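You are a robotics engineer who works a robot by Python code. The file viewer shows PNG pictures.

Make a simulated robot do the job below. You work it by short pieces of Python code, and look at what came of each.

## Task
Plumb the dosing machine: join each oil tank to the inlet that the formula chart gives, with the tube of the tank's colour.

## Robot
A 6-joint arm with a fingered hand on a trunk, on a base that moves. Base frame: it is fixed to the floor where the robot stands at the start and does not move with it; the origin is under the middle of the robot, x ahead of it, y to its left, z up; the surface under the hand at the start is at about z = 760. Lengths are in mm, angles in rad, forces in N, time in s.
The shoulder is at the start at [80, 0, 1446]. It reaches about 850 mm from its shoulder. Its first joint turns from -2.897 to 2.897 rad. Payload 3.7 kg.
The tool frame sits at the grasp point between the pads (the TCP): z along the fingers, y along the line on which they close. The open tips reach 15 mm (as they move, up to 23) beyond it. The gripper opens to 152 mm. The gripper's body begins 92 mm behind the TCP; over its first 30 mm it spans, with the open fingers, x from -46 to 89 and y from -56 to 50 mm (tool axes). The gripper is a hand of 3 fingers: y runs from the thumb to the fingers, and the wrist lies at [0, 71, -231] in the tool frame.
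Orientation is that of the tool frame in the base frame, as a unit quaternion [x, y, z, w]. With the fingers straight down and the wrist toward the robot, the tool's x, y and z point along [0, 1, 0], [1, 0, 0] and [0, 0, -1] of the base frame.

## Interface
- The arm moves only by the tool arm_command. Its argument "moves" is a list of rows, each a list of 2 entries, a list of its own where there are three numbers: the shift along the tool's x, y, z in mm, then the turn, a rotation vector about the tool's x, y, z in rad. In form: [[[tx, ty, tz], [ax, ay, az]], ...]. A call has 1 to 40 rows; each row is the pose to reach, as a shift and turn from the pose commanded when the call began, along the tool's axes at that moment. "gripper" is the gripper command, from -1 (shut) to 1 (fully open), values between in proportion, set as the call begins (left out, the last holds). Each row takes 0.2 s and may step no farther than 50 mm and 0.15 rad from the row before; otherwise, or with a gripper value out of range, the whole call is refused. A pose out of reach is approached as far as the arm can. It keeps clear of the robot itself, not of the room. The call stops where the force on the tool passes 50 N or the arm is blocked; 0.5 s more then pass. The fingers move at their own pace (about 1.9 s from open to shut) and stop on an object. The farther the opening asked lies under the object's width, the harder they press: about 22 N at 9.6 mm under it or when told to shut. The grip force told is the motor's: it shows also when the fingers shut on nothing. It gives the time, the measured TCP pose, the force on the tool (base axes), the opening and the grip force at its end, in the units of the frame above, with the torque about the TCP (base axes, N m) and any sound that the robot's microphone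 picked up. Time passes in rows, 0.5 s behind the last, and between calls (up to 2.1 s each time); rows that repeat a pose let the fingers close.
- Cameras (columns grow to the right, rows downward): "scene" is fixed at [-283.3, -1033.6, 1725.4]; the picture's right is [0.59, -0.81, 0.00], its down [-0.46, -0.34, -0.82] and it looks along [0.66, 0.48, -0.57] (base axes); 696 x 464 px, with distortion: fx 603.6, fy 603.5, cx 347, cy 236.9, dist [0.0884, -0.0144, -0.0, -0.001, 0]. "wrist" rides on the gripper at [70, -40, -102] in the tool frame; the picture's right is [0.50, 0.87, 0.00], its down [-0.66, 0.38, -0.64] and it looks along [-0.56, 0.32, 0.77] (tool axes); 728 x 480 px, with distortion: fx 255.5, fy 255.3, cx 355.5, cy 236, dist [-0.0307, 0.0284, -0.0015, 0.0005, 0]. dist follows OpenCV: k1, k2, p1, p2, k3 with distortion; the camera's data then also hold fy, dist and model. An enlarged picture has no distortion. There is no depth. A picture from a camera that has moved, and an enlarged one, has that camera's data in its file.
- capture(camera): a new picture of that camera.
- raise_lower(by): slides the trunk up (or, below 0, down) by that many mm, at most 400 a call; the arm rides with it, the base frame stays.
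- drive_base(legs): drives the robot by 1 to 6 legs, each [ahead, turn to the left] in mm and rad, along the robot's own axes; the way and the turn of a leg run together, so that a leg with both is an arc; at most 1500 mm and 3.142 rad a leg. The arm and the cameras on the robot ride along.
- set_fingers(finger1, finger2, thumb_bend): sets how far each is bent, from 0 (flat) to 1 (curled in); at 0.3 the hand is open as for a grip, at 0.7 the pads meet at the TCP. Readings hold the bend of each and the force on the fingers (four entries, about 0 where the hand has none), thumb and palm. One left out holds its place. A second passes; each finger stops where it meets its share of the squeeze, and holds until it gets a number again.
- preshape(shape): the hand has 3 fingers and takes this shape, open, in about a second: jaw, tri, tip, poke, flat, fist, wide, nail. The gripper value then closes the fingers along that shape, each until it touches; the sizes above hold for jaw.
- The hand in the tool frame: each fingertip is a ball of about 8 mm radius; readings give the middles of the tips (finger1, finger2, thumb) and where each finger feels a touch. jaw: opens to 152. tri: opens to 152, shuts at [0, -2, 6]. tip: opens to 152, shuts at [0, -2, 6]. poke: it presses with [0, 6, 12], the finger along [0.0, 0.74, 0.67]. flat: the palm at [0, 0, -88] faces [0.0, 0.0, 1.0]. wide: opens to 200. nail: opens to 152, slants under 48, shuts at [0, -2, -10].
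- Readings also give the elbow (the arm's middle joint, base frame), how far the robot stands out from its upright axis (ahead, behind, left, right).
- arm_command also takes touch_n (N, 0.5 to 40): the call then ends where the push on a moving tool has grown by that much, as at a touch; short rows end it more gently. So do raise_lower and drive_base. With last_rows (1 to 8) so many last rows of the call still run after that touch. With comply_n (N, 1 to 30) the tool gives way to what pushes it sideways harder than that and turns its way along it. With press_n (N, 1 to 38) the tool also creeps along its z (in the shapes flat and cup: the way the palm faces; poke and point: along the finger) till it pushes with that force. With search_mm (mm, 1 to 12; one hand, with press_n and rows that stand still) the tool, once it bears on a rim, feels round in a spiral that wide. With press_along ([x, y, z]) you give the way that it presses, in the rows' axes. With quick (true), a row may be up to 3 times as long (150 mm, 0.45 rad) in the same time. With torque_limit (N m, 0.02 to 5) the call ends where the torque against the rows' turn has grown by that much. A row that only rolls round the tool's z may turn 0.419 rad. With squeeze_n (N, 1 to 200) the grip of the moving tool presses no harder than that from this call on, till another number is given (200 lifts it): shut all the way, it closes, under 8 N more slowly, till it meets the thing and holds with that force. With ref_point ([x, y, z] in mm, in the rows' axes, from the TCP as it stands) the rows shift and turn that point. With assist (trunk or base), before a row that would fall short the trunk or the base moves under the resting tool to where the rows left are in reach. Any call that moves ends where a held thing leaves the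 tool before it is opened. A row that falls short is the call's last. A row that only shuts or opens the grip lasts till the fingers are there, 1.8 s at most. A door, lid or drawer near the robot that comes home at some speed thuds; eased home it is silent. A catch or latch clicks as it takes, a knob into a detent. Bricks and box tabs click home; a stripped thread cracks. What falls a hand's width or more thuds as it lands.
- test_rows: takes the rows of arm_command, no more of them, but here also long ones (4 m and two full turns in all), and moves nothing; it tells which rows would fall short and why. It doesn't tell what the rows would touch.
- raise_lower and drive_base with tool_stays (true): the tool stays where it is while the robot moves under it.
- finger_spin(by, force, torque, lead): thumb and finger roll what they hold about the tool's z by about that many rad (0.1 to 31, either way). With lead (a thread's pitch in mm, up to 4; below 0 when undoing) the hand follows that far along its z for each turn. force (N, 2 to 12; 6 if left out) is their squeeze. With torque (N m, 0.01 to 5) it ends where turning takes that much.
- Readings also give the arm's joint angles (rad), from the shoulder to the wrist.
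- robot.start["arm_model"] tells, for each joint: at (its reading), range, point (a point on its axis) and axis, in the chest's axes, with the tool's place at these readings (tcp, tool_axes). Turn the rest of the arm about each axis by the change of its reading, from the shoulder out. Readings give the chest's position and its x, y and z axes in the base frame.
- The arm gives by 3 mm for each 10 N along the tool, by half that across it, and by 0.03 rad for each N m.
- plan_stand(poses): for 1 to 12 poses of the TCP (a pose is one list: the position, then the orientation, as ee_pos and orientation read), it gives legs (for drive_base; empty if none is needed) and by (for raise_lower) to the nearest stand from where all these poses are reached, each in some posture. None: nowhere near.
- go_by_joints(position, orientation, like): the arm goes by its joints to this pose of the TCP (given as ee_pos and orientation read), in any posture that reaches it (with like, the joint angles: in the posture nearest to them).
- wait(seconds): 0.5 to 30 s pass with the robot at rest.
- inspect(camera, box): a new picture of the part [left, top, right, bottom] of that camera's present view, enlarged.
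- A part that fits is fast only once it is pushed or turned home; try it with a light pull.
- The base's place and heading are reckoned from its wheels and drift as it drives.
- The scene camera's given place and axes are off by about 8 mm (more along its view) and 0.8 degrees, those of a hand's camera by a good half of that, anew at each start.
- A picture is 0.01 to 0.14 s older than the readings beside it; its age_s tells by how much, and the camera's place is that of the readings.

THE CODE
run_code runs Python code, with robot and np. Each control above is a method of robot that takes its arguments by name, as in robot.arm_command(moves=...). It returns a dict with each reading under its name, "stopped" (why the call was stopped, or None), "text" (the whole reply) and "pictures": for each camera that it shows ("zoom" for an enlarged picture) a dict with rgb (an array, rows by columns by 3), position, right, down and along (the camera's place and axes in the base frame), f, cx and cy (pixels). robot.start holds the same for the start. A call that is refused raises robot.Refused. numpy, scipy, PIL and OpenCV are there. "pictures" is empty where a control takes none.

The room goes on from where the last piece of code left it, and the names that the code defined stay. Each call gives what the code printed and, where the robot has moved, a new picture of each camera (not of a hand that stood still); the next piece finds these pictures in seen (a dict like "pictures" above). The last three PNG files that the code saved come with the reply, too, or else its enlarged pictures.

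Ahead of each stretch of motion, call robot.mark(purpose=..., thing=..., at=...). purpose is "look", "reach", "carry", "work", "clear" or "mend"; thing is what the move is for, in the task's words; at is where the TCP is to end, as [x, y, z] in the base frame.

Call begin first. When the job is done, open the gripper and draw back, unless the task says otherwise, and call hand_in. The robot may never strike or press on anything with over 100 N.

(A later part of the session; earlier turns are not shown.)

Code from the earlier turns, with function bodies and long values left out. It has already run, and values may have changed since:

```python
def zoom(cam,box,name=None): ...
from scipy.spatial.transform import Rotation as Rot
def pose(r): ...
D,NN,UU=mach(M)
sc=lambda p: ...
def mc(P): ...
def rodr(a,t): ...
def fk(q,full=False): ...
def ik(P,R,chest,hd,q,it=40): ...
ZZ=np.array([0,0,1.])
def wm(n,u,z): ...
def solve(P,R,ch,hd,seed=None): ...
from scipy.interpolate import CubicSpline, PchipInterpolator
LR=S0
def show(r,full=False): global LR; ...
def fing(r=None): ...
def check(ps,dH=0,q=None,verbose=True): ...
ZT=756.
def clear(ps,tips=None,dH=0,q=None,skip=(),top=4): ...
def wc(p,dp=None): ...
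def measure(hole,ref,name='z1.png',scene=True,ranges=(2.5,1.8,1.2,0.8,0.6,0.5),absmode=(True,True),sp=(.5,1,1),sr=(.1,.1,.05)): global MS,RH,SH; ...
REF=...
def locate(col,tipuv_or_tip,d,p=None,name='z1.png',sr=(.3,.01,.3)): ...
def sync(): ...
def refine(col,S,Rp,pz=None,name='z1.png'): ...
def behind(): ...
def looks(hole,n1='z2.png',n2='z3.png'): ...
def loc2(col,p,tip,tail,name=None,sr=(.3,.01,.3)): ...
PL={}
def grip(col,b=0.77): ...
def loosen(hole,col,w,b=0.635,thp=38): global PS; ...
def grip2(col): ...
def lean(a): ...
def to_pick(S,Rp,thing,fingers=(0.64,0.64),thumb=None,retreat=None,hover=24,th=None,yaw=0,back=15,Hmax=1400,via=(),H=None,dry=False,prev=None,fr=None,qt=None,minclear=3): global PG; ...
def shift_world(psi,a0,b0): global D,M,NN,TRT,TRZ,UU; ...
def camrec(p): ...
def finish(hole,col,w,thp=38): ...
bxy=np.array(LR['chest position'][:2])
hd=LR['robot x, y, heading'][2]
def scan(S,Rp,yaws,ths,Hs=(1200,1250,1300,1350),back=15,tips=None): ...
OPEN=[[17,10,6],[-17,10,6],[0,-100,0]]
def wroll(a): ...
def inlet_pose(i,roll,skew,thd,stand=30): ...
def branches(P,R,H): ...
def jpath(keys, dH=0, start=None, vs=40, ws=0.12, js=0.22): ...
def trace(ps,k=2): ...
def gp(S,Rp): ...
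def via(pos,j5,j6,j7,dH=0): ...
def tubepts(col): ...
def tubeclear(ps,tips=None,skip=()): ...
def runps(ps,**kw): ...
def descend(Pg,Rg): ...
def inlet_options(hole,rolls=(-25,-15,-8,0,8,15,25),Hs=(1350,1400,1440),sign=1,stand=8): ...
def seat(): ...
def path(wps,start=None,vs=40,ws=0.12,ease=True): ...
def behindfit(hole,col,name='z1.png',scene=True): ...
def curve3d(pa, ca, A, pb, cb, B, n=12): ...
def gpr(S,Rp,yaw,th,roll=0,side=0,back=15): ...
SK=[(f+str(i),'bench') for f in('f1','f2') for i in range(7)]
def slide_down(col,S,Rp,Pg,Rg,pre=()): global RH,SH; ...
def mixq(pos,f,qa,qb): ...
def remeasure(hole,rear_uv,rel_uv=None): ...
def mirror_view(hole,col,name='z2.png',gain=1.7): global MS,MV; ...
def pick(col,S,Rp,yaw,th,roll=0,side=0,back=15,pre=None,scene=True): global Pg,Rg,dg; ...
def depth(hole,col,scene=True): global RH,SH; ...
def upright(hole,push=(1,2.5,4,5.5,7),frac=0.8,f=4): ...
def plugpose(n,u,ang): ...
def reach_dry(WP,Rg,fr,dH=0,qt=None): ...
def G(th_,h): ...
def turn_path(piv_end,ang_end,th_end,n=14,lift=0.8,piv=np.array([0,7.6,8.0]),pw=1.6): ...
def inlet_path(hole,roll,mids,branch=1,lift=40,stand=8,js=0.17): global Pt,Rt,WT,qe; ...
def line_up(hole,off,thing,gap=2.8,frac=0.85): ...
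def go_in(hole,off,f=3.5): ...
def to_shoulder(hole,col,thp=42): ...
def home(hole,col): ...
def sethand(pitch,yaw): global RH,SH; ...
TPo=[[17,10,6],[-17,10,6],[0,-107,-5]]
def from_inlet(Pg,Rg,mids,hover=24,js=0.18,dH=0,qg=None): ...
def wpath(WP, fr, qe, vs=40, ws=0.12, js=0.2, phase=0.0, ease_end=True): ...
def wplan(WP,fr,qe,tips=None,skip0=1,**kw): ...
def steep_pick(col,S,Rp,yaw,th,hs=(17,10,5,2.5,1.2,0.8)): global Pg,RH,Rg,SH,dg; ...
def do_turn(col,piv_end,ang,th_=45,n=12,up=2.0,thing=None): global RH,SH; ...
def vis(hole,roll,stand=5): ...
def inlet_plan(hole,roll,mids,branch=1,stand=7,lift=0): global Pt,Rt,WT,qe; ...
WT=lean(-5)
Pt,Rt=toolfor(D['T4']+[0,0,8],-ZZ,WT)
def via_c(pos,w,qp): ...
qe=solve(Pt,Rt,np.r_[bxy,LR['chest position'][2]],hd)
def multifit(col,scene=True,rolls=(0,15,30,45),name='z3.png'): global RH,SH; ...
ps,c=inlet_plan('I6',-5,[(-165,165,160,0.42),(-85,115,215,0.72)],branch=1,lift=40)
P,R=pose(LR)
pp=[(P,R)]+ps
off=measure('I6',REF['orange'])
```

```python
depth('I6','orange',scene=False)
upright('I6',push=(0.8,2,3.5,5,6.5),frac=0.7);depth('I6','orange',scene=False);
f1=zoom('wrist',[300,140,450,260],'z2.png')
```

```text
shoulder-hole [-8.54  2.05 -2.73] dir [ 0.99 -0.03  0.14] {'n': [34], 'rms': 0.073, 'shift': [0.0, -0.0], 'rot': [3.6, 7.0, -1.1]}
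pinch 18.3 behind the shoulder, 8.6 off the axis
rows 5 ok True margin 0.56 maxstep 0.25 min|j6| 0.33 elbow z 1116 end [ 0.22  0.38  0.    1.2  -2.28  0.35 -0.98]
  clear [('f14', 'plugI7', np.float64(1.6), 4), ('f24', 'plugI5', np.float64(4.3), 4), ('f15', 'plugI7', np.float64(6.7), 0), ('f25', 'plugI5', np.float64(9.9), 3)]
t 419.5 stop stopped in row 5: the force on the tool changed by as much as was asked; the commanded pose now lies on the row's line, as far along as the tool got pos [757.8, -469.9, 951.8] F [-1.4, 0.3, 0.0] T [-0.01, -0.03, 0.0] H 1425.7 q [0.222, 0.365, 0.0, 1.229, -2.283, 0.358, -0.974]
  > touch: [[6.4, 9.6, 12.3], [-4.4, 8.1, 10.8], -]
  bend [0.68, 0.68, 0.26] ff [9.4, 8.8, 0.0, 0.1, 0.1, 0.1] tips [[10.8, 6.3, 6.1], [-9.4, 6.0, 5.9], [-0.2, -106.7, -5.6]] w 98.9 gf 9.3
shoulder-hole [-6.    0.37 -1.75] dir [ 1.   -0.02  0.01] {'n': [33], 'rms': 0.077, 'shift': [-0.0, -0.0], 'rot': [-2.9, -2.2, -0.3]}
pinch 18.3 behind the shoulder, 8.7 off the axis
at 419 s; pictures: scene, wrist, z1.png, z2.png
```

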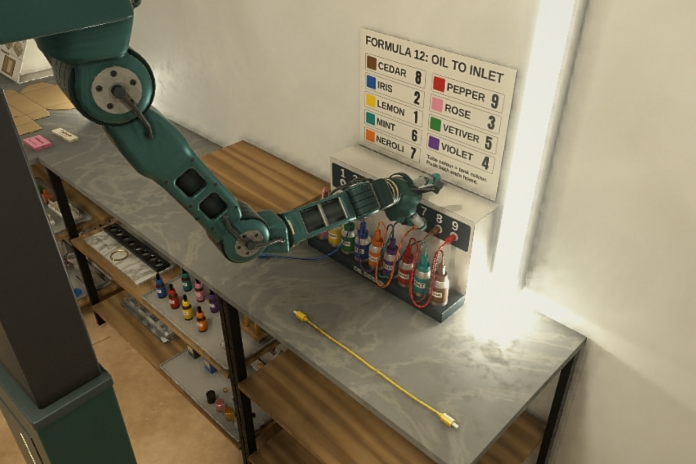

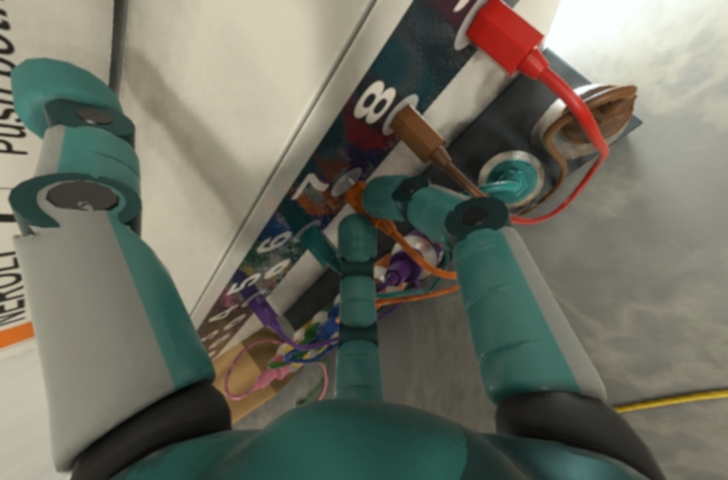

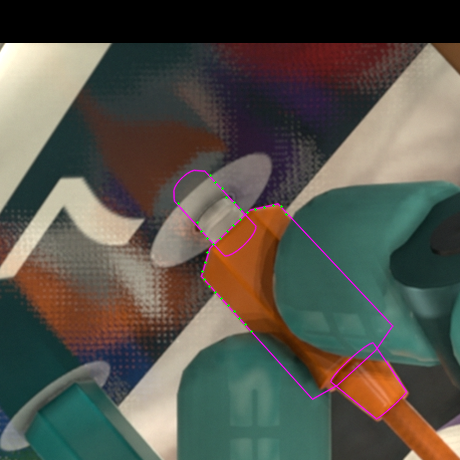

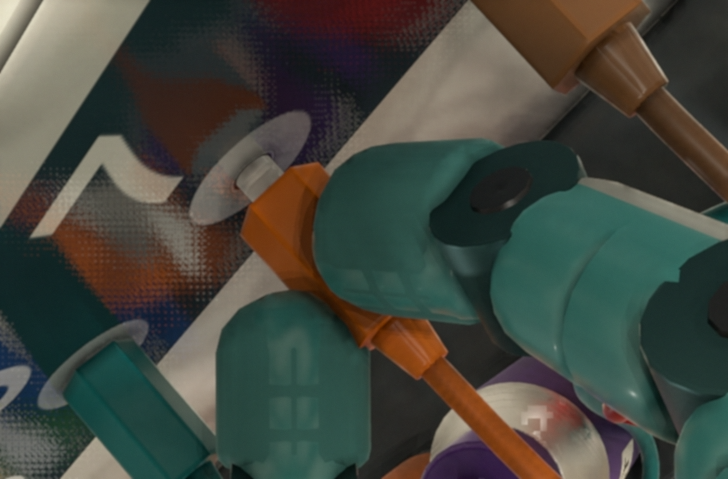

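```python
def to_shoulder(hole,col,thp=42,b=0.635):
    ax=-ZZ if hole[0]=='T' else NN
    if loosen(hole,col,WT,b=b,thp=thp):
        PS['Pn']=PS['Pn']+(1.0*NN-0.5*ZZ if hole[0]=='I' else -0.7*ZZ)
        ps=path([(PS['Pn'],PS['Rn'])],start=(PS['P'],PS['R']),vs=9,ws=0.08,ease=False);ok,q=check(ps);clear(ps+[(PS['Pn']+12*ax,PS['Rn'])])
        assert ok
        behind();looks(hole);return True
    looks(hole)
to_shoulder('I6','orange',b=0.642)
```

```text
t 420.5 stop None pos [758.3, -470.6, 952.9] F [0.5, -1.1, -0.5] T [-0.01, 0.0, -0.04] H 1425.7 q [0.22, 0.365, 0.0, 1.23, -2.29, 0.36, -0.967]
shoulder-hole [-6.48  0.12 -0.34] moved in hand [-0.01  0.98  0.51] dir [ 1.   -0.02 -0.02] {'n': [49], 'rms': 0.085, 'shift': [-0.0, -0.0], 'rot': [2.4, -1.2, -0.5]}
rows 3 ok True margin 0.60 maxstep 0.06 min|j6| 0.21 elbow z 1108 end [ 0.2   0.29  0.    1.26 -2.16  0.21 -1.08]
  clear [('f15', 'plugI7', np.float64(3.1), 3), ('f25', 'plugI5', np.float64(3.7), 3), ('f14', 'plugI7', np.float64(4.2), 3), ('f24', 'plugI5', np.float64(4.4), 3)]
t 421.3 stop None pos [742.9, -468.8, 943.0] F [-0.1, 0.5, 0.0] T [-0.01, 0.0, -0.01] H 1425.8 q [0.195, 0.284, 0.0, 1.262, -2.185, 0.202, -1.058]
t 422.9 stop None pos [743.2, -469.1, 942.9] F [1.2, -0.7, -0.5] T [0.01, 0.0, 0.03] H 1424.6 q [0.195, 0.284, 0.0, 1.267, -2.203, 0.206, -1.04]
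  > touch: [[5.5, 0.3, 10.0], [-4.8, 0.3, 9.5], -]
  bend [0.72, 0.72, 0.26] ff [4.0, 1.0, 0.1, 0.1, 0.0, 0.0] tips [[7.3, 3.8, 1.1], [-6.3, 4.7, 2.2], [-0.2, -106.7, -5.6]] w 95.9 gf 2.7
at 423 s; pictures: scene, wrist, z1.png, z2.png, z3.png
```

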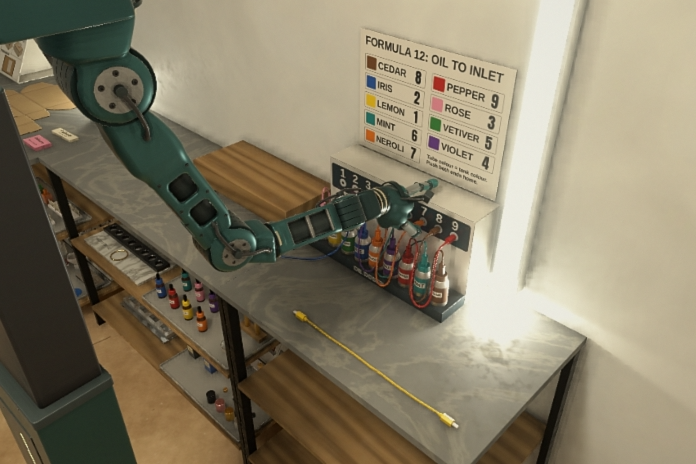

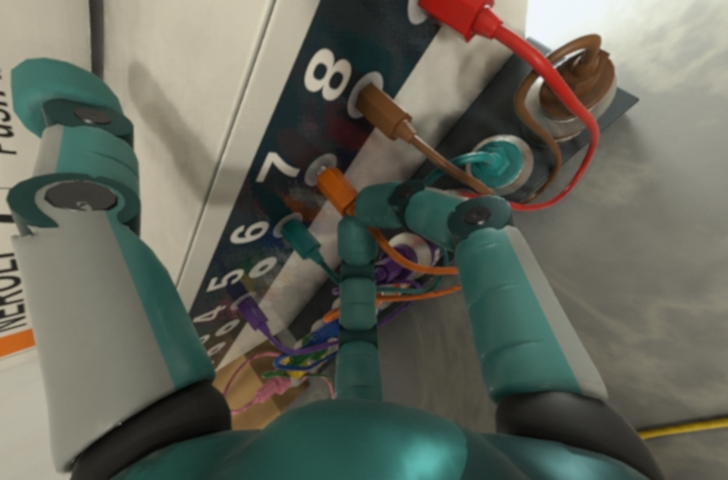

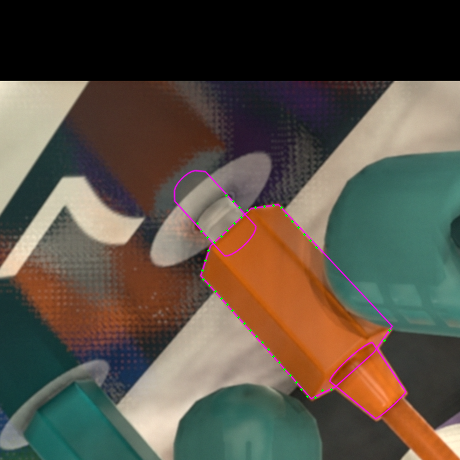

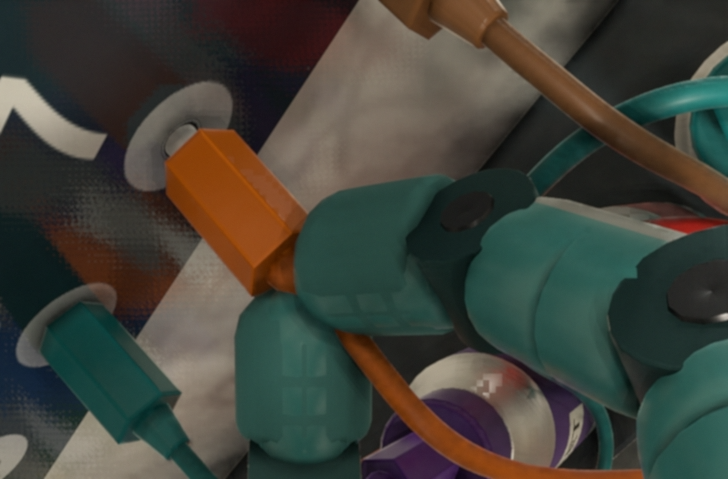

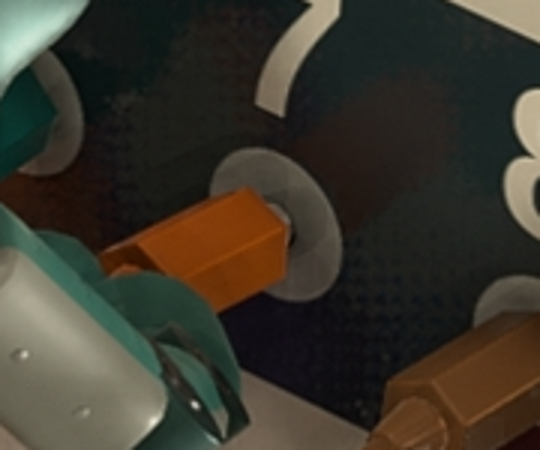

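```python
home('I6','orange')
pz0=zoom('scene',[265,290,345,344],'z1.png')
```

```text
t 425.2 stop stopped in row 9: the force on the tool changed by as much as was asked; the commanded pose now lies on the row's line, as far along as the tool got pos [752.1, -471.2, 936.4] F [-6.0, 0.4, 0.5] T [0.01, 0.02, 0.02] H 1424.1 q [0.192, 0.323, 0.0, 1.189, -2.086, 0.187, -1.161]
  > touch: [[4.7, 0.1, 7.4], [-7.1, -1.8, 6.3], -]
  > heard: snap
went 6.3
  bend [0.72, 0.72, 0.26] ff [5.1, 2.2, 0.0, 0.0, 0.0, 0.0] tips [[7.1, 3.7, 0.1], [-7.1, 3.9, 0.5], [-0.2, -106.7, -5.6]] w 96.0 gf 3.4
t 426.2 stop stopped in row 3: the held thing left the tool; the commanded pose is now the measured one pos [748.4, -469.7, 938.2] F [1.0, 1.4, -0.2] T [0.0, 0.0, 0.05] H 1425.0 q [0.192, 0.305, 0.0, 1.223, -2.143, 0.195, -1.1]
  > touch: [[6.0, -1.6, 8.7], -, -]
['T0', 'T2', 'T3', 'T7', 'T8', 'I7', 'T6', 'I8', 'T5', 'I3', 'I5', 'T4', 'I6']
at 426 s; pictures: scene, wrist, z2.png, z3.png, z1.png
```

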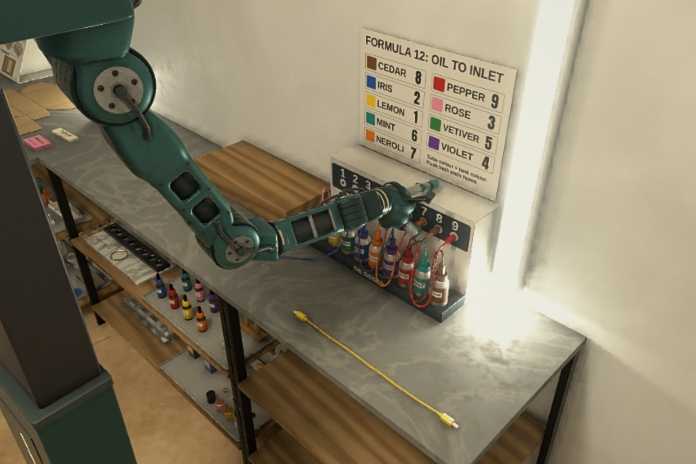

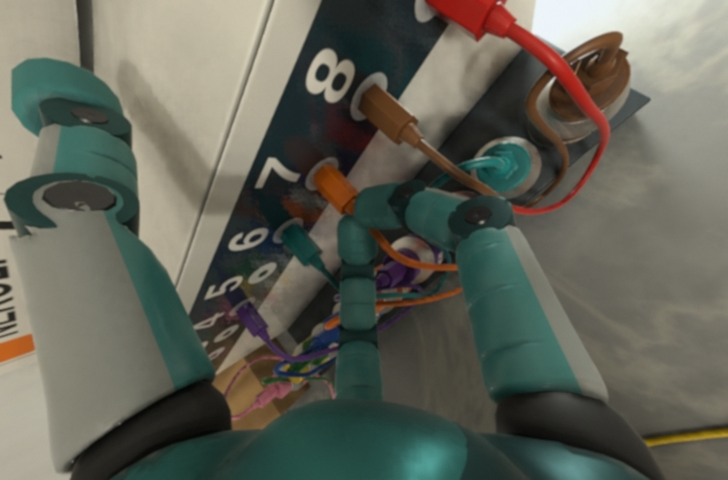

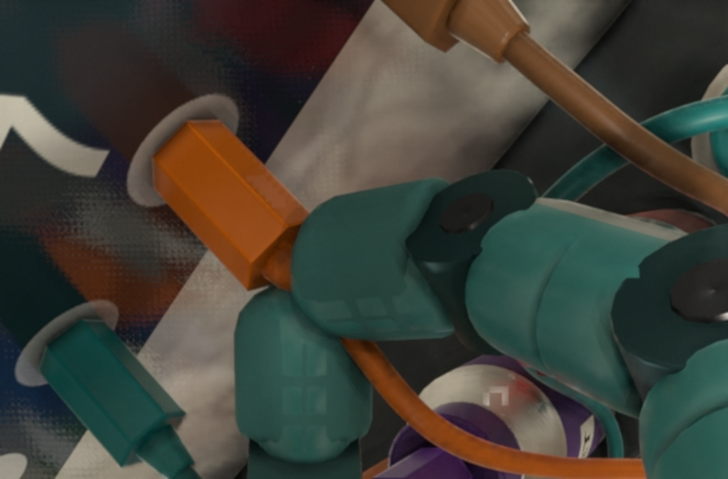

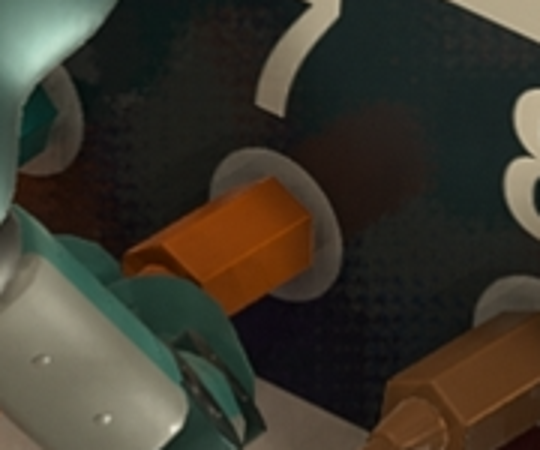

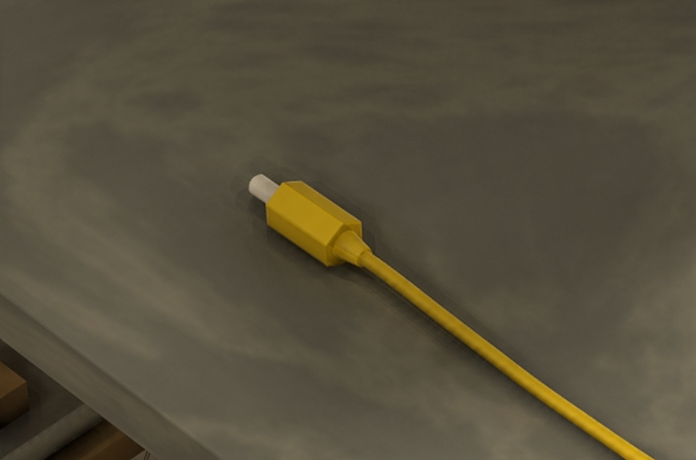

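```python
Sp,Rp_,_=PL['pinkL'];Sg_,Rg_,_=PL['greenL'];print(mc(Sp),Rp_[:,0]@NN,mc(Sg_),Rg_[:,0]@NN)
scan(Sp,Rp_,(-5,-10,-14),(38,42),Hs=(1200,1250,1280,1300),tips=OPEN,back=19)
for yw in (0,-8):
    sethand(39,yw);print('I2 yaw',yw);inlet_options('I2',rolls=(-15,-5,5),Hs=(1380,1420),sign=1)
zoom('wrist',[250,360,370,440],'z1.png')
```

```text
[-114.77 -380.09  766.72] -0.31634569092043774 [ -96.   -398.9   766.72] -0.1700186001968006
-5 38 ['1200 m0.36 j4 0.4', '--', '--', '--']  clear [('wrist', 'plugT0', np.float64(4.5), 0), ('wrist', 'caps', np.float64(12.4), 0)]
-5 42 ['--', '--', '--', '--']
-10 38 ['1200 m0.65 j4 0.7', '--', '--', '--']  clear [('f12', 'block', np.float64(18.5), 0), ('f11', 'block', np.float64(20.4), 0)]
-10 42 ['1200 m0.59 j4 0.6', '--', '--', '--']  clear [('wrist', 'caps', np.float64(17.1), 0), ('f12', 'block', np.float64(18.2), 0)]
-14 38 ['1200 m0.71 j4 0.9', '1250 m0.38 j4 0.4', '--', '--']  clear [('f12', 'block', np.float64(21.1), 0), ('f11', 'block', np.float64(23.9), 0)]
-14 42 ['1200 m0.70 j4 0.8', '--', '--', '--']  clear [('f12', 'block', np.float64(20.9), 0), ('f11', 'block', np.float64(23.7), 0)]
I2 yaw 0
1380 -15 m0.44 [-0.31  0.35  0.    1.39  2.31  0.52  0.56] thumb over top 14 n 103
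1380 -5 m0.36 [-0.25  0.33  0.    1.44  2.5   0.48  0.55] thumb over top 16 n 103
1380 5 m0.17 [-0.19  0.31  0.    1.47  2.7   0.44  0.53] thumb over top 17 n 103
1420 -15 m0.53 [-0.31  0.35  0.    1.23  2.07  0.43  0.84] thumb over top 14 n 103
1420 -5 m0.59 [-0.25  0.33  0.    1.29  2.27  0.37  0.8 ] thumb over top 16 n 103
1420 5 m0.37 [-0.19  0.31  0.    1.32  2.5   0.31  0.75] thumb over top 17 n 103
I2 yaw -8
1380 -15 m0.33 [-0.37  0.39  0.    1.3   2.    0.63  0.89] thumb over top 17 n 103
1380 -5 m0.36 [-0.32  0.36  0.    1.38  2.18  0.6   0.87] thumb over top 17 n 103
1380 5 m0.40 [-0.26  0.33  0.    1.44  2.36  0.56  0.87] thumb over top 16 n 103
1420 -15 m0.38 [-0.37  0.4   0.    1.13  1.78  0.58  1.15] thumb over top 17 n 103
1420 -5 m0.44 [-0.32  0.36  0.    1.22  1.96  0.52  1.13] thumb over top 17 n 103
1420 5 m0.49 [-0.26  0.33  0.    1.29  2.15  0.47  1.11] thumb over top 16 n 103
at 426 s; pictures: z1.png
```

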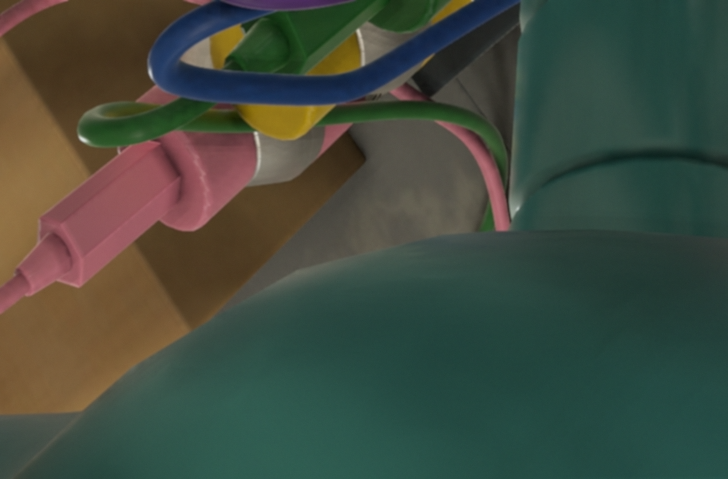

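```python
Pg,Rg,dg=gpr(Sp,Rp_,-12,40,0,0,19);Hn=1208;dH=Hn-LR['chest position'][2]
P,R=sync();Pe=Pg+[0,0,34-dH];qg=solve(Pe,Rg,np.r_[bxy,LR['chest position'][2]],hd);print(qg)
WP=[P-12*NN+[0,0,32],wm(-95,65,ZT+240),wm(-135,-130,ZT+255),Pe];FR=[0.01,0.17,0.55,1]
def maxstep(ps):
    P,R=pose(LR);pp=[(P,R)]+ps
    return max(Rot.from_matrix(b[1]@a[1].T).magnitude() for a,b in zip(pp[:-1],pp[1:])),max(np.linalg.norm(b[0]-a[0]) for a,b in zip(pp[:-1],pp[1:]))
ps,c=wplan(WP,FR,qg,tips=TPo,ws=0.135);print(maxstep(ps));tubeclear(ps[3:],tips=TPo)
print([(mc(p+r@[0,-107,-5])-[0,0,ZT]).round().astype(int).tolist() for p,r in ps[::3]])
clear([(Pg+[0,0,z],Rg) for z in (200,150,100,60,34,0)],dH=dH,q=qg,skip=SK,tips=TPo)
```

```text
[-0.32  0.7   0.    0.91  1.38 -1.36  1.65]
phase 0 rows 46 j6 near 0 [ 0.02 -0.01 -0.04] margin 0.62 the rows must be a list of 1 to 40 entries
phase 0.25 rows 46 j6 near 0 [ 0.05  0.02 -0.02] margin 0.62 the rows must be a list of 1 to 40 entries
phase -0.25 rows 46 j6 near 0 [ 0.03 -0.   -0.04] margin 0.62 the rows must be a list of 1 to 40 entries
phase 0.45 rows 46 j6 near 0 [ 0.04  0.01 -0.02] margin 0.62 the rows must be a list of 1 to 40 entries
phase -0.45 rows 46 j6 near 0 [ 0.03  0.   -0.03] margin 0.62 the rows must be a list of 1 to 40 entries
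Traceback (most recent call last):
  File "code218", line 7, in <module>
    ps,c=wplan(WP,FR,qg,tips=TPo,ws=0.135);print(maxstep(ps));tubeclear(ps[3:],tips=TPo)
                                                 ~~~~~~~^^^^
  File "code218", line 5, in maxstep
    P,R=pose(LR);pp=[(P,R)]+ps
                    ~~~~~~~^~~
TypeError: can only concatenate list (not "NoneType") to list
at 426 s; pictures: none, as the robot has not moved
```

```python
def wpath(WP,fr,qe,vs=40,ws=0.12,js=0.2,phase=0.0,f6=None):
    P,R=pose(LR);ch=np.array(LR['chest position']);hd_=LR['robot x, y, heading'][2];Rz=rodr(ZZ,hd_)
    qa,_=ik(P,R,ch,hd_,np.array(LR['joint angles']));Ps=np.array([P]+list(WP));fr=np.r_[0,fr];f6=fr if f6 is None else np.r_[0,f6]
    dq=qe-qa;dw=np.sqrt((np.diff(fr)*dq[4])**2+(np.diff(fr)*dq[6])**2+(np.diff(f6)*dq[5])**2)
    t=np.r_[0,np.cumsum(np.maximum(np.maximum(np.linalg.norm(np.diff(Ps,axis=0),axis=1)/vs,dw/0.14),0.5))]
    fp=PchipInterpolator(t,Ps);ff=PchipInterpolator(t,np.c_[fr,f6]);Q=[qa]
    for x in np.linspace(0,t[-1],140)[1:]:
        a,b=ff(x);Q.append(via_c(fp(x),qa+dq*np.array([a,a,a,a,a,b,a]),Q[-1]))
    Q=np.array(Q);assert np.abs(Q[-1]-qe).max()<0.03,('ends elsewhere',Q[-1])
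    FF=[fk(q) for q in Q];pp=np.array([a for a,_ in FF]);rr=Rot.from_matrix(np.array([b for _,b in FF]))
    dl=np.linalg.norm(np.diff(pp,axis=0),axis=1);L=np.cumsum(dl);v=np.minimum(vs,np.minimum(6+0.5*(L[-1]-L),16+0.8*L))
    c=np.r_[0,np.cumsum(np.maximum.reduce([dl/v,(rr[1:]*rr[:-1].inv()).magnitude()/ws,np.abs(np.diff(Q,axis=0)).max(1)/js])+1e-9)]
    n=int(np.ceil(c[-1]));cs=np.arange(1,n+1)/n*c[-1];k=np.arange(1,n);cs[:-1]=np.clip(cs[:-1]+phase*np.minimum(1,np.minimum(k,n-k)/3),0,c[-1])
    qs=PchipInterpolator(c,Q)(cs);return [(ch+Rz@fk(q)[0],Rz@fk(q)[1]) for q in qs],qs
WP=[P-12*NN+[0,0,32],wm(-100,65,ZT+225),wm(-140,-110,ZT+215),Pe]
for f6 in ([0.01,0.55,1.0,1],[0.01,0.65,1.15,1]):
    try:
        ps,c=wplan(WP,[0.0,0.14,0.55,1],qg,tips=TPo,ws=0.135,f6=f6)
        if ps: print(maxstep(ps));tubeclear(ps[3:],tips=TPo);break
    except AssertionError as e: print(e)
```

```text
phase 0 rows 45 j6 near 0 [ 0.07 -0.04 -0.15] margin 0.60 the rows must be a list of 1 to 40 entries
phase 0.25 rows 45 j6 near 0 [ 0.17  0.05 -0.07] margin 0.60 the rows must be a list of 1 to 40 entries
phase -0.25 rows 45 j6 near 0 [ 0.09 -0.01 -0.13] margin 0.60 the rows must be a list of 1 to 40 entries
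phase 0.45 rows 45 j6 near 0 [ 0.17  0.04 -0.09] margin 0.60 the rows must be a list of 1 to 40 entries
phase -0.45 rows 45 j6 near 0 [ 0.11  0.01 -0.1 ] margin 0.60 the rows must be a list of 1 to 40 entries
phase 0 rows 44 j6 near 0 [ 0.18  0.06 -0.07] margin 0.42 the rows must be a list of 1 to 40 entries
phase 0.25 rows 44 j6 near 0 [ 0.17  0.04 -0.1 ] margin 0.42 the rows must be a list of 1 to 40 entries
phase -0.25 rows 44 j6 near 0 [ 0.08 -0.04 -0.16] margin 0.42 the rows must be a list of 1 to 40 entries
phase 0.45 rows 44 j6 near 0 [ 0.17  0.02 -0.13] margin 0.42 the rows must be a list of 1 to 40 entries
phase -0.45 rows 44 j6 near 0 [ 0.1  -0.01 -0.14] margin 0.42 the rows must be a list of 1 to 40 entries
at 426 s; pictures: none, as the robot has not moved
```

```python
robot.mark(purpose='clear',thing='orange tube plug in inlet 7',at=WP[0].tolist())
show(robot.set_fingers(finger1=0.645,finger2=0.645))
P,R=sync();qa=np.array(LR['joint angles'])
wmid=qa+(qg-qa)*0.55;wmid[5]=-1.3
qm=via(wm(-135,-40,ZT+205),wmid[4],wmid[5],wmid[6]);print(qm)
ps,c=wplan([P-12*NN+[0,0,32],wm(-100,70,ZT+222),wm(-135,-40,ZT+205)],[0.0,0.27,1],qm,tips=TPo,ws=0.13,f6=[0.01,0.55,1.0])
print(maxstep(ps));tubeclear(ps[3:],tips=TPo)
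print([(mc(p+r@[0,-107,-5])-[0,0,ZT]).round().astype(int).tolist() for p,r in ps[::3]])
assert c>8 and maxstep(ps)[0]<0.15
robot.mark(purpose='reach',thing='pink tube free plug',at=Pg.tolist())
runps(ps);fing()
pz0=zoom('scene',[225,195,345,275],'z1.png')
```

```text
t 427.8 stop None pos [749.1, -469.8, 937.8] F [-0.5, 1.3, 0.4] T [0.02, -0.01, 0.01] H 1425.6 q [0.194, 0.309, 0.0, 1.213, -2.117, 0.194, -1.127]
[-0.26 -0.14  0.    1.94 -0.19 -1.3   0.4 ]
phase 0 rows 28 j6 near 0 [ 0.09 -0.01 -0.11] margin 0.63 would fall short: row 27, 28 (row 27: joint 6 at its end (1 is at the shoulder); short by 
phase 0.25 rows 28 j6 near 0 [ 0.08 -0.03 -0.13] margin 0.63 would fall short: row 27, 28 (row 27: joint 6 at its end (1 is at the shoulder); short by 
phase -0.25 rows 28 j6 near 0 [ 0.11  0.02 -0.08] margin 0.63 would fall short: row 27, 28 (row 27: joint 6 at its end (1 is at the shoulder); short by 
phase 0.45 rows 28 j6 near 0 [ 0.06 -0.05 -0.15] margin 0.63 would fall short: row 27, 28 (row 27: joint 6 at its end (1 is at the shoulder); short by 
phase -0.45 rows 28 j6 near 0 [ 0.13  0.04 -0.06] margin 0.63 would fall short: row 27, 28 (row 27: joint 6 at its end (1 is at the shoulder); short by 
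Traceback (most recent call last):
  File "code220", line 7, in <module>
    print(maxstep(ps));tubeclear(ps[3:],tips=TPo)
          ~~~~~~~^^^^
  File "code218", line 5, in maxstep
    P,R=pose(LR);pp=[(P,R)]+ps
                    ~~~~~~~^~~
TypeError: can only concatenate list (not "NoneType") to list
at 428 s; pictures: scene, wrist
```

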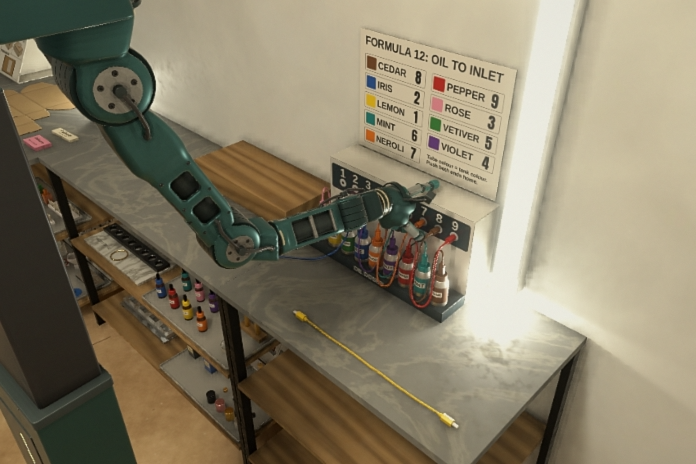

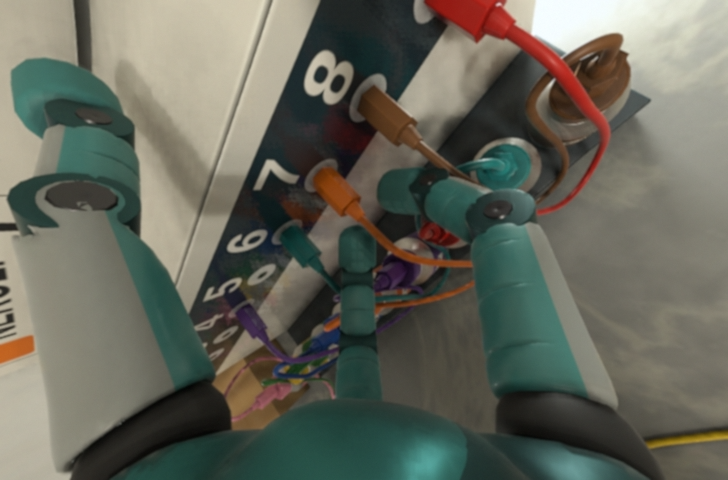

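```python
wmid[5]=-1.6;Pm=wm(-95,-50,ZT+215)
qm=via(Pm,wmid[4],wmid[5],wmid[6]);print(qm)
WP=[P-12*NN+[0,0,32],wm(-80,65,ZT+226),Pm]
ps,c=wplan(WP,[0.0,0.27,1],qm,tips=TPo,ws=0.13,f6=[0.01,0.5,1.0])
_,qs=wpath(WP,[0.0,0.27,1],qm,ws=0.13,f6=[0.01,0.5,1.0]);print('min j2',qs[:,1].min())
if ps:
    print(maxstep(ps));tubeclear(ps[3:],tips=TPo)
    print([(mc(p+r@[0,-107,-5])-[0,0,ZT]).round().astype(int).tolist() for p,r in ps[::3]])
```

```text
[-0.27  0.09  0.    1.84 -0.19 -1.6   0.4 ]
phase 0 rows 28 j6 near 0 [ 0.08 -0.02 -0.13] margin 0.41 would fall short: row 27, 28 (row 27: joint 6 at its end (1 is at the shoulder); short by 
phase 0.25 rows 28 j6 near 0 [ 0.06 -0.05 -0.15] margin 0.41 would fall short: row 27, 28 (row 27: joint 6 at its end (1 is at the shoulder); short by 
phase -0.25 rows 28 j6 near 0 [ 0.1  0.  -0.1] margin 0.41 would fall short: row 27, 28 (row 27: joint 6 at its end (1 is at the shoulder); short by 
phase 0.45 rows 28 j6 near 0 [ 0.18  0.05 -0.07] margin 0.41 would fall short: row 27, 28 (row 27: joint 6 at its end (1 is at the shoulder); short by 
phase -0.45 rows 28 j6 near 0 [ 0.12  0.03 -0.08] margin 0.41 would fall short: row 27, 28 (row 27: joint 6 at its end (1 is at the shoulder); short by 
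min j2 -0.0799145662576711
at 428 s; pictures: scene, wrist
```

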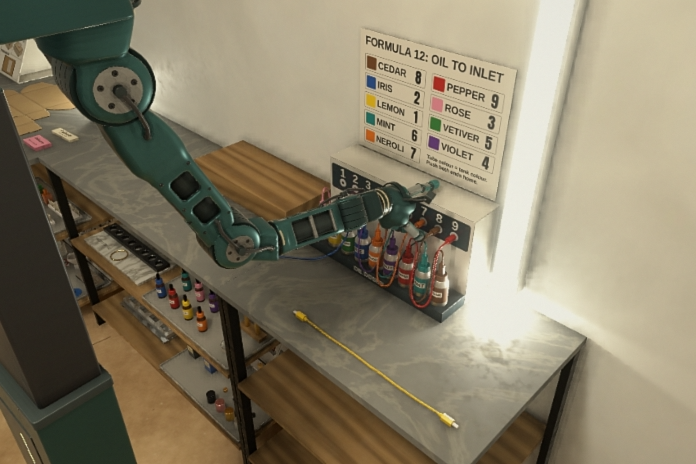

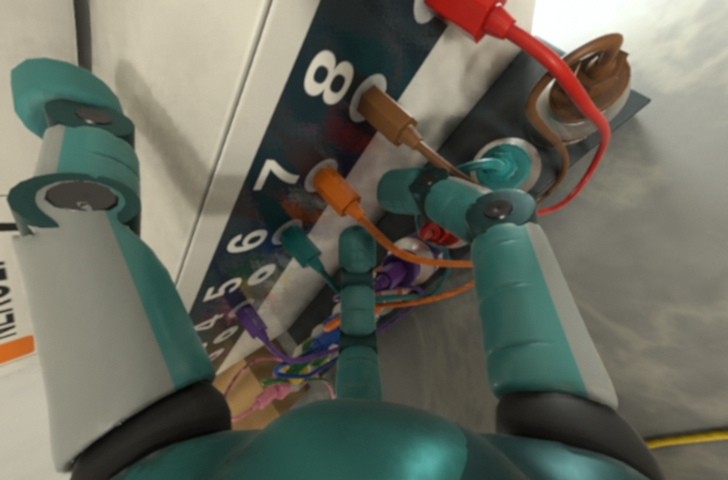

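```python
def rows(ps,start=None):
    P,R=start if start is not None else pose(LR);out=[];prev=np.zeros(3)
    for p,r in ps:
        v=Rot.from_matrix(R.T@r).as_rotvec();a=np.linalg.norm(v)
        if a>1e-6:
            alt=v*(a-2*np.pi)/a
            if np.linalg.norm(alt-prev)<np.linalg.norm(v-prev): v=alt
        prev=v;out.append([(R.T@(p-P)).round(3).tolist(),v.round(5).tolist()])
    return out
wmid[5]=-1.45;Pm=wm(-110,-50,ZT+210);qm=via(Pm,wmid[4],wmid[5],wmid[6])
WP=[P-12*NN+[0,0,32],wm(-88,65,ZT+225),Pm]
ps,c=wplan(WP,[0.0,0.27,1],qm,tips=TPo,ws=0.125,f6=[0.01,0.52,1.0])
if ps:
    print(maxstep(ps));tubeclear(ps[3:],tips=TPo);rr=np.array([r_[1] for r_ in rows(ps)]);print(np.linalg.norm(np.diff(rr,axis=0),axis=1).max(),np.linalg.norm(rr[-1]))
    print([(mc(p+r@[0,-107,-5])-[0,0,ZT]).round().astype(int).tolist() for p,r in ps[::3]])
```

```text
phase 0 rows 29 j6 near 0 [ 0.09 -0.01 -0.11] margin 0.56 every row is in reach
[[19, 88, 205], [-7, 87, 216], [-24, 85, 219], [-37, 83, 221], [-49, 81, 222], [-59, 79, 223], [-68, 77, 224], [-76, 74, 224], [-83, 71, 225], [-87, 67, 225], [-89, 62, 225], [-90, 57, 225], [-91, 52, 225], [-93, 46, 225], [-94, 41, 225], [-95, 35, 224], [-96, 29, 224], [-98, 23, 224], [-99, 17, 223], [-100, 11, 222], [-101, 5, 222], [-102, -2, 221], [-103, -8, 220], [-105, -15, 218], [-106, -22, 217], [-107, -29, 215], [-108, -36, 214], [-109, -44, 212], [-110, -50, 210], [-110, -50, 210]]
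  clear [('f26', 'plugI6', np.float64(34.4), 0), ('f26', 'plugI5', np.float64(36.9), 0), ('f16', 'plugI6', np.float64(37.1), 0), ('f25', 'plugI5', np.float64(38.9), 0)]
(0.12093102095195224, np.float64(28.090892975372753))
  tubes [(81, 'blue', 'f16', 25), (103, 'green', 'f15', 25), (157, 'pink', 'f14', 25)]
0.1284749539793651 3.283823115150997
[[90, 81, 285], [18, 108, 310], [-31, 135, 306], [-68, 152, 287], [-88, 154, 257], [-105, 142, 220], [-120, 114, 183], [-134, 73, 151], [-145, 21, 127], [-155, -38, 115]]
at 428 s; pictures: scene, wrist
```

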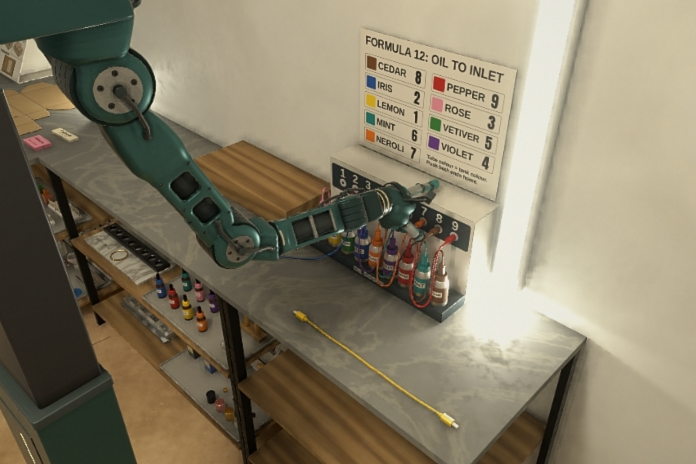

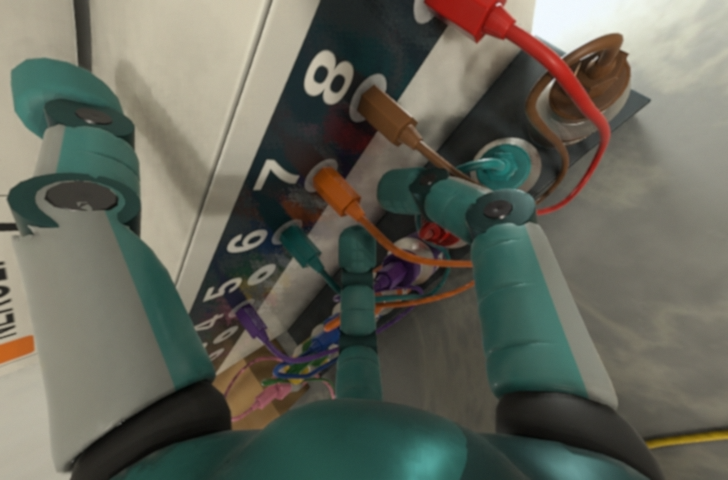

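```python
import inspect as _i
print(len(ps), np.round(mc(ps[-1][0]),1) if isinstance(ps[-1],(tuple,list)) else ps[-1])
print(Pg,Pe,qg)
```

```text
29 [-110.  -50.  970.]
[680.46  -2.58 780.24] [ 680.46   -2.58 1031.24] [-0.32  0.7   0.    0.91  1.38 -1.36  1.65]
at 428 s; pictures: none, as the robot has not moved
```

```python
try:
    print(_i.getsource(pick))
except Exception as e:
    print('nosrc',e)
import dis
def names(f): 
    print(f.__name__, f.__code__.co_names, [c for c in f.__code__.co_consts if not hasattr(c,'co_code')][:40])
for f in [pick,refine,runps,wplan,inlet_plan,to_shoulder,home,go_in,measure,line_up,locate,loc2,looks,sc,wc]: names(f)
p=robot.capture(camera='scene')['pictures']['scene']
from PIL import Image
Image.fromarray(p['rgb']).resize((1392,928),Image.LANCZOS).save('s0.png')
```

```text
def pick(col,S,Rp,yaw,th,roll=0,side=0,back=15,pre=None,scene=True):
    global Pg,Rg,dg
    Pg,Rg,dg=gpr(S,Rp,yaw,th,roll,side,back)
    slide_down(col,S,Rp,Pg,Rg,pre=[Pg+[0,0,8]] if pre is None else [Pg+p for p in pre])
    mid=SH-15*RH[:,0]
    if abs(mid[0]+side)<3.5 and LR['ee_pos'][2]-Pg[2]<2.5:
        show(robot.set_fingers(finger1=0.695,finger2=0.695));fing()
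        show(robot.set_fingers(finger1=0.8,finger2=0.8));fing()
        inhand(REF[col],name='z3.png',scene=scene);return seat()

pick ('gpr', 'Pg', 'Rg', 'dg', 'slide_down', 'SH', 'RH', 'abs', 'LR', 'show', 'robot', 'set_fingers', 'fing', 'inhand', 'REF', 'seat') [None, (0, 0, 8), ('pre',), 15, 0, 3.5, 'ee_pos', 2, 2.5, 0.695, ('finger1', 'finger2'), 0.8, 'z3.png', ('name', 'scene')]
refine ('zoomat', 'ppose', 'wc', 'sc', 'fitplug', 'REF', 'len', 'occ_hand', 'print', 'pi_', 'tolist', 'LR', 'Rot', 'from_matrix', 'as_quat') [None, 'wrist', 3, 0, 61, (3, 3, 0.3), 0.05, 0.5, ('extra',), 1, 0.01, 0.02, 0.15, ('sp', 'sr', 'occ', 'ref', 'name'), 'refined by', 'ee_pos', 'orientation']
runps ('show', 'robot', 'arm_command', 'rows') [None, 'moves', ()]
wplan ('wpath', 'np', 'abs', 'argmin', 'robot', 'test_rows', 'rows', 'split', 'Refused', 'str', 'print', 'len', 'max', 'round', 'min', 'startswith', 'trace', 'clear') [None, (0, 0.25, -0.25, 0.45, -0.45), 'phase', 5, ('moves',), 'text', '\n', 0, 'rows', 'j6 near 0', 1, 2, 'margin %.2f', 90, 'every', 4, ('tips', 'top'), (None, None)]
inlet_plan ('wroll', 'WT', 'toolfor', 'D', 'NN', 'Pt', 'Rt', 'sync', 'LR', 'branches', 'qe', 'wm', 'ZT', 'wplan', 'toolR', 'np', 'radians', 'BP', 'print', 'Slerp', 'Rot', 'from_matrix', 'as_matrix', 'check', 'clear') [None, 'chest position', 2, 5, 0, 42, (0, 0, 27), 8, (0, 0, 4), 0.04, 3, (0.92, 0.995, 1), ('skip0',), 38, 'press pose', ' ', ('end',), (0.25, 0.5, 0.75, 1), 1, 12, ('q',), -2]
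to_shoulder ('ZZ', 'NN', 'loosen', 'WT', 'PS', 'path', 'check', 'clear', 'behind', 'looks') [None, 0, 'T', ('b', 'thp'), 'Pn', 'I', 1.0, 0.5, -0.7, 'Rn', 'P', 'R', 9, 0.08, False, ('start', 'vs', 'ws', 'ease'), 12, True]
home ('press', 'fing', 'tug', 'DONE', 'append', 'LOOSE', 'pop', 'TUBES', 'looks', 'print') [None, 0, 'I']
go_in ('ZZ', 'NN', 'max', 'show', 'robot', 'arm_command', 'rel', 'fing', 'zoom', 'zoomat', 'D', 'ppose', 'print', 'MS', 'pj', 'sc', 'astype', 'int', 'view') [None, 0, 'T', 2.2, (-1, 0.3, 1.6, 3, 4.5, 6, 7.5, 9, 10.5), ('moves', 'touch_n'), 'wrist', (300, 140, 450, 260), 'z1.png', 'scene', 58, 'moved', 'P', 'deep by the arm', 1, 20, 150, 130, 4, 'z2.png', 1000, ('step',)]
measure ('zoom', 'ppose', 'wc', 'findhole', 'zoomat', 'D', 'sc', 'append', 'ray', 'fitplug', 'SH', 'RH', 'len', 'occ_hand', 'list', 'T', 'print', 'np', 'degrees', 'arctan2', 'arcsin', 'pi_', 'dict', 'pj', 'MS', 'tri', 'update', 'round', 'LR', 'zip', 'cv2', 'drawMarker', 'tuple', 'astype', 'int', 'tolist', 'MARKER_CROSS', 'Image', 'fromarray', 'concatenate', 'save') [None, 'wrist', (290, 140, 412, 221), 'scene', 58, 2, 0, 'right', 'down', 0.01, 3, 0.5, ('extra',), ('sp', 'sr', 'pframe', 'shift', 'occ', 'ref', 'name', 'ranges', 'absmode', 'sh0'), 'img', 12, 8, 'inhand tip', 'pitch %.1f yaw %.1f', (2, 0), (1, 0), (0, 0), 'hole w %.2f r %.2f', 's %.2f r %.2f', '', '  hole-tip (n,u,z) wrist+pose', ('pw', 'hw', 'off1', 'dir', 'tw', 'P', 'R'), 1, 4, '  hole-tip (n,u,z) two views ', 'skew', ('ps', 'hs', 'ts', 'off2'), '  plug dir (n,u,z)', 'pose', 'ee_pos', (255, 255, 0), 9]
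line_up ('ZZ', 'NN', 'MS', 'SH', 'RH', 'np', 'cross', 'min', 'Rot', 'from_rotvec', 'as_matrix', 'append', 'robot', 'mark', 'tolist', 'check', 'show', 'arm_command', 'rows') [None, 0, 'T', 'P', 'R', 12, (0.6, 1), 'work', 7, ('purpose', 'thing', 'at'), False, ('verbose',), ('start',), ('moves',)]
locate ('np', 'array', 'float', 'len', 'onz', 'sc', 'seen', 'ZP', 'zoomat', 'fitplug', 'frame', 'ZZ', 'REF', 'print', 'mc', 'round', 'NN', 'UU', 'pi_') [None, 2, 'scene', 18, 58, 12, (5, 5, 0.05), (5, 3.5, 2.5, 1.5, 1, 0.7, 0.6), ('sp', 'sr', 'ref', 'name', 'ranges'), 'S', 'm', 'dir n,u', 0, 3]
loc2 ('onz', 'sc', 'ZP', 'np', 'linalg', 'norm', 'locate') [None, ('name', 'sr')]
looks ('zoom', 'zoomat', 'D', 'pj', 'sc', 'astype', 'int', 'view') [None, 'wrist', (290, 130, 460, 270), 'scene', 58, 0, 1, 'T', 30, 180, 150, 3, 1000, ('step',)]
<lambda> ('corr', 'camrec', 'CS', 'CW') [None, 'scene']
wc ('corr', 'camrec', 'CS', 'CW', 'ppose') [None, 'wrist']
at 428 s; pictures: s0.png
```

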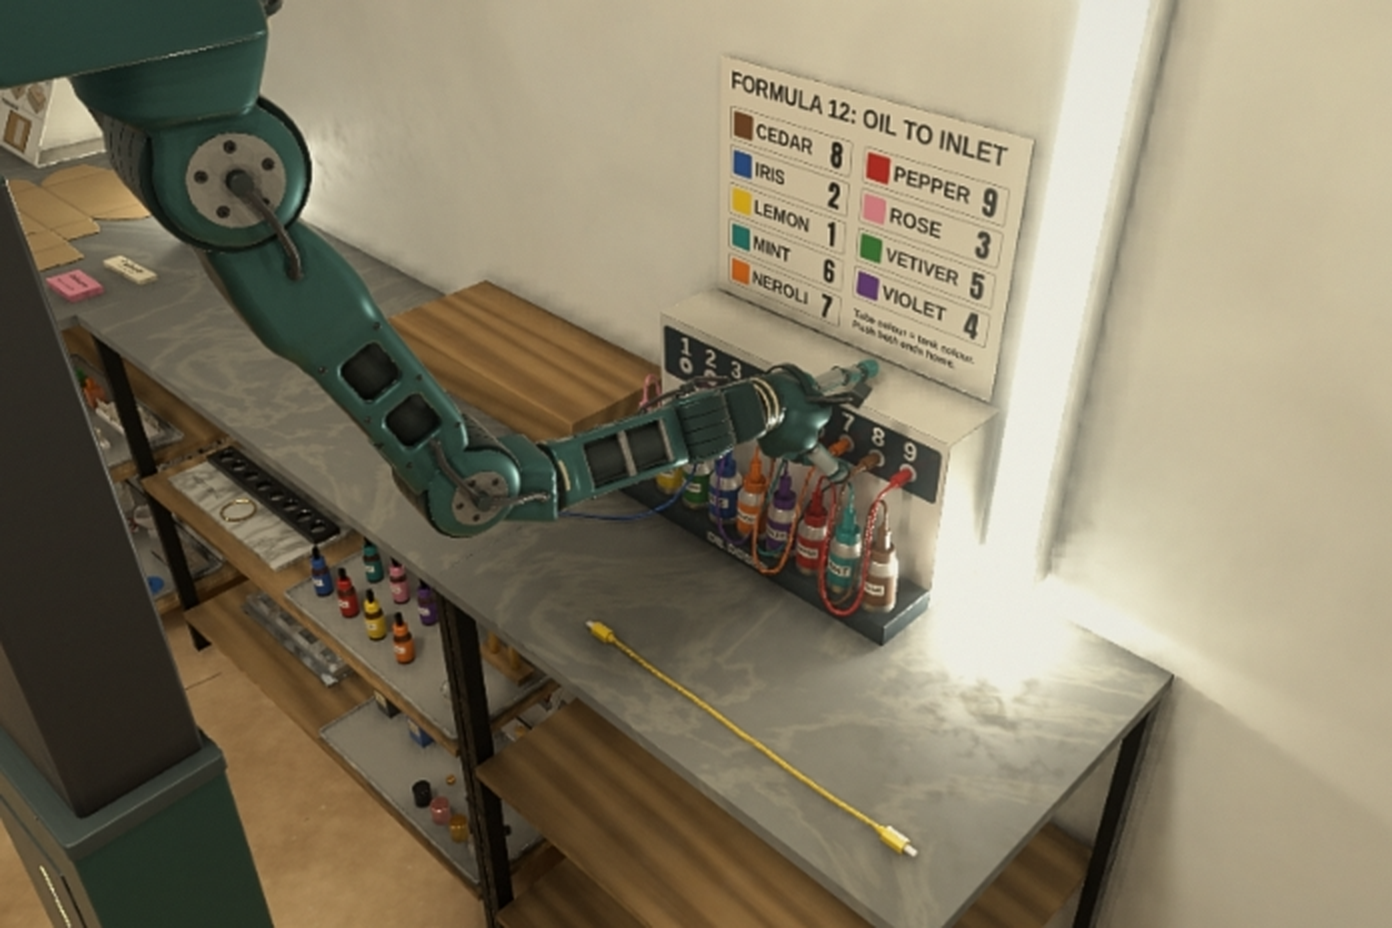

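```python
sync()
print(robot.test_rows(moves=rows(ps))['text'].split('\n')[0])
robot.mark(purpose='reach',thing='pink tube free plug',at=Pg.tolist()); runps(ps); fing(); print(LR['joint angles'],LR['chest position'])
```

```text
every row is in reach
t 434.0 stop None pos [632.8, -311.2, 968.2] F [-0.2, 0.8, -0.6] T [-0.01, 0.03, 0.0] H 1425.6 q [-0.283, -0.016, 0.0, 1.881, -0.201, -1.449, 0.417]
  bend [0.64, 0.64, 0.26] ff [0.1, 0.0, 0.1, 0.1, 0.0, 0.1] tips [[16.8, 9.7, 6.7], [-17.3, 10.6, 5.9], [0.5, -107.6, -5.1]] w 103.5 gf 0.1
[-0.283, -0.016, 0.0, 1.881, -0.201, -1.449, 0.417] [91.9, -288.5, 1425.6]
at 434 s; pictures: scene, wrist
```

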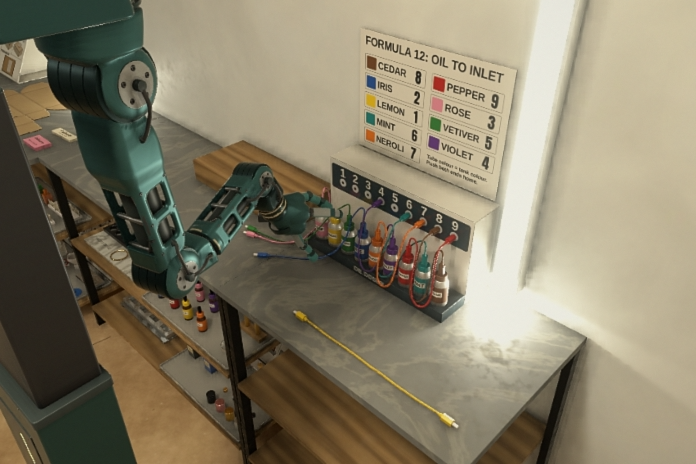

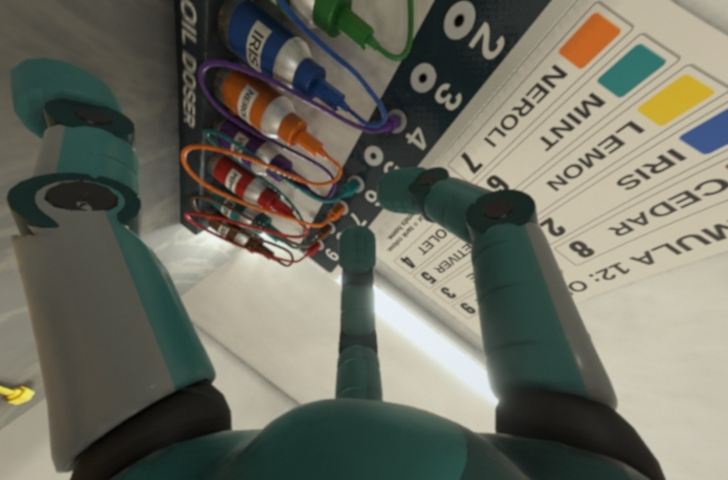

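```python
pz0=zoom('scene',[225,205,345,285],'z1.png')
Sp2,Rp2,pzp=locate('pink',Sp+12*Rp_[:,0],Rp_[:,0],name='z2.png')
Sg2,Rg2,pzg=locate('green',Sg_+12*Rg_[:,0],Rg_[:,0],name='z3.png')
print(Sp2-Sp,Sg2-Sg_)
```

```text
pink S [675.68  14.38 766.72] m [-116.42 -379.27  766.72] dir n,u -0.302 -0.953 {'n': [74], 'rms': 0.073, 'shift': [0.0, -0.0], 'rot': [2.0, -0.1, -0.9]}
green S [698.09  30.7  766.72] m [ -96.67 -398.73  766.72] dir n,u -0.188 -0.982 {'n': [67], 'rms': 0.073, 'shift': [0.0, -0.0], 'rot': [11.2, -0.1, 1.0]}
[-1.76 -0.57 -0.  ] [-0.69 -0.07 -0.  ]
at 434 s; pictures: z1.png, z2.png, z3.png
```

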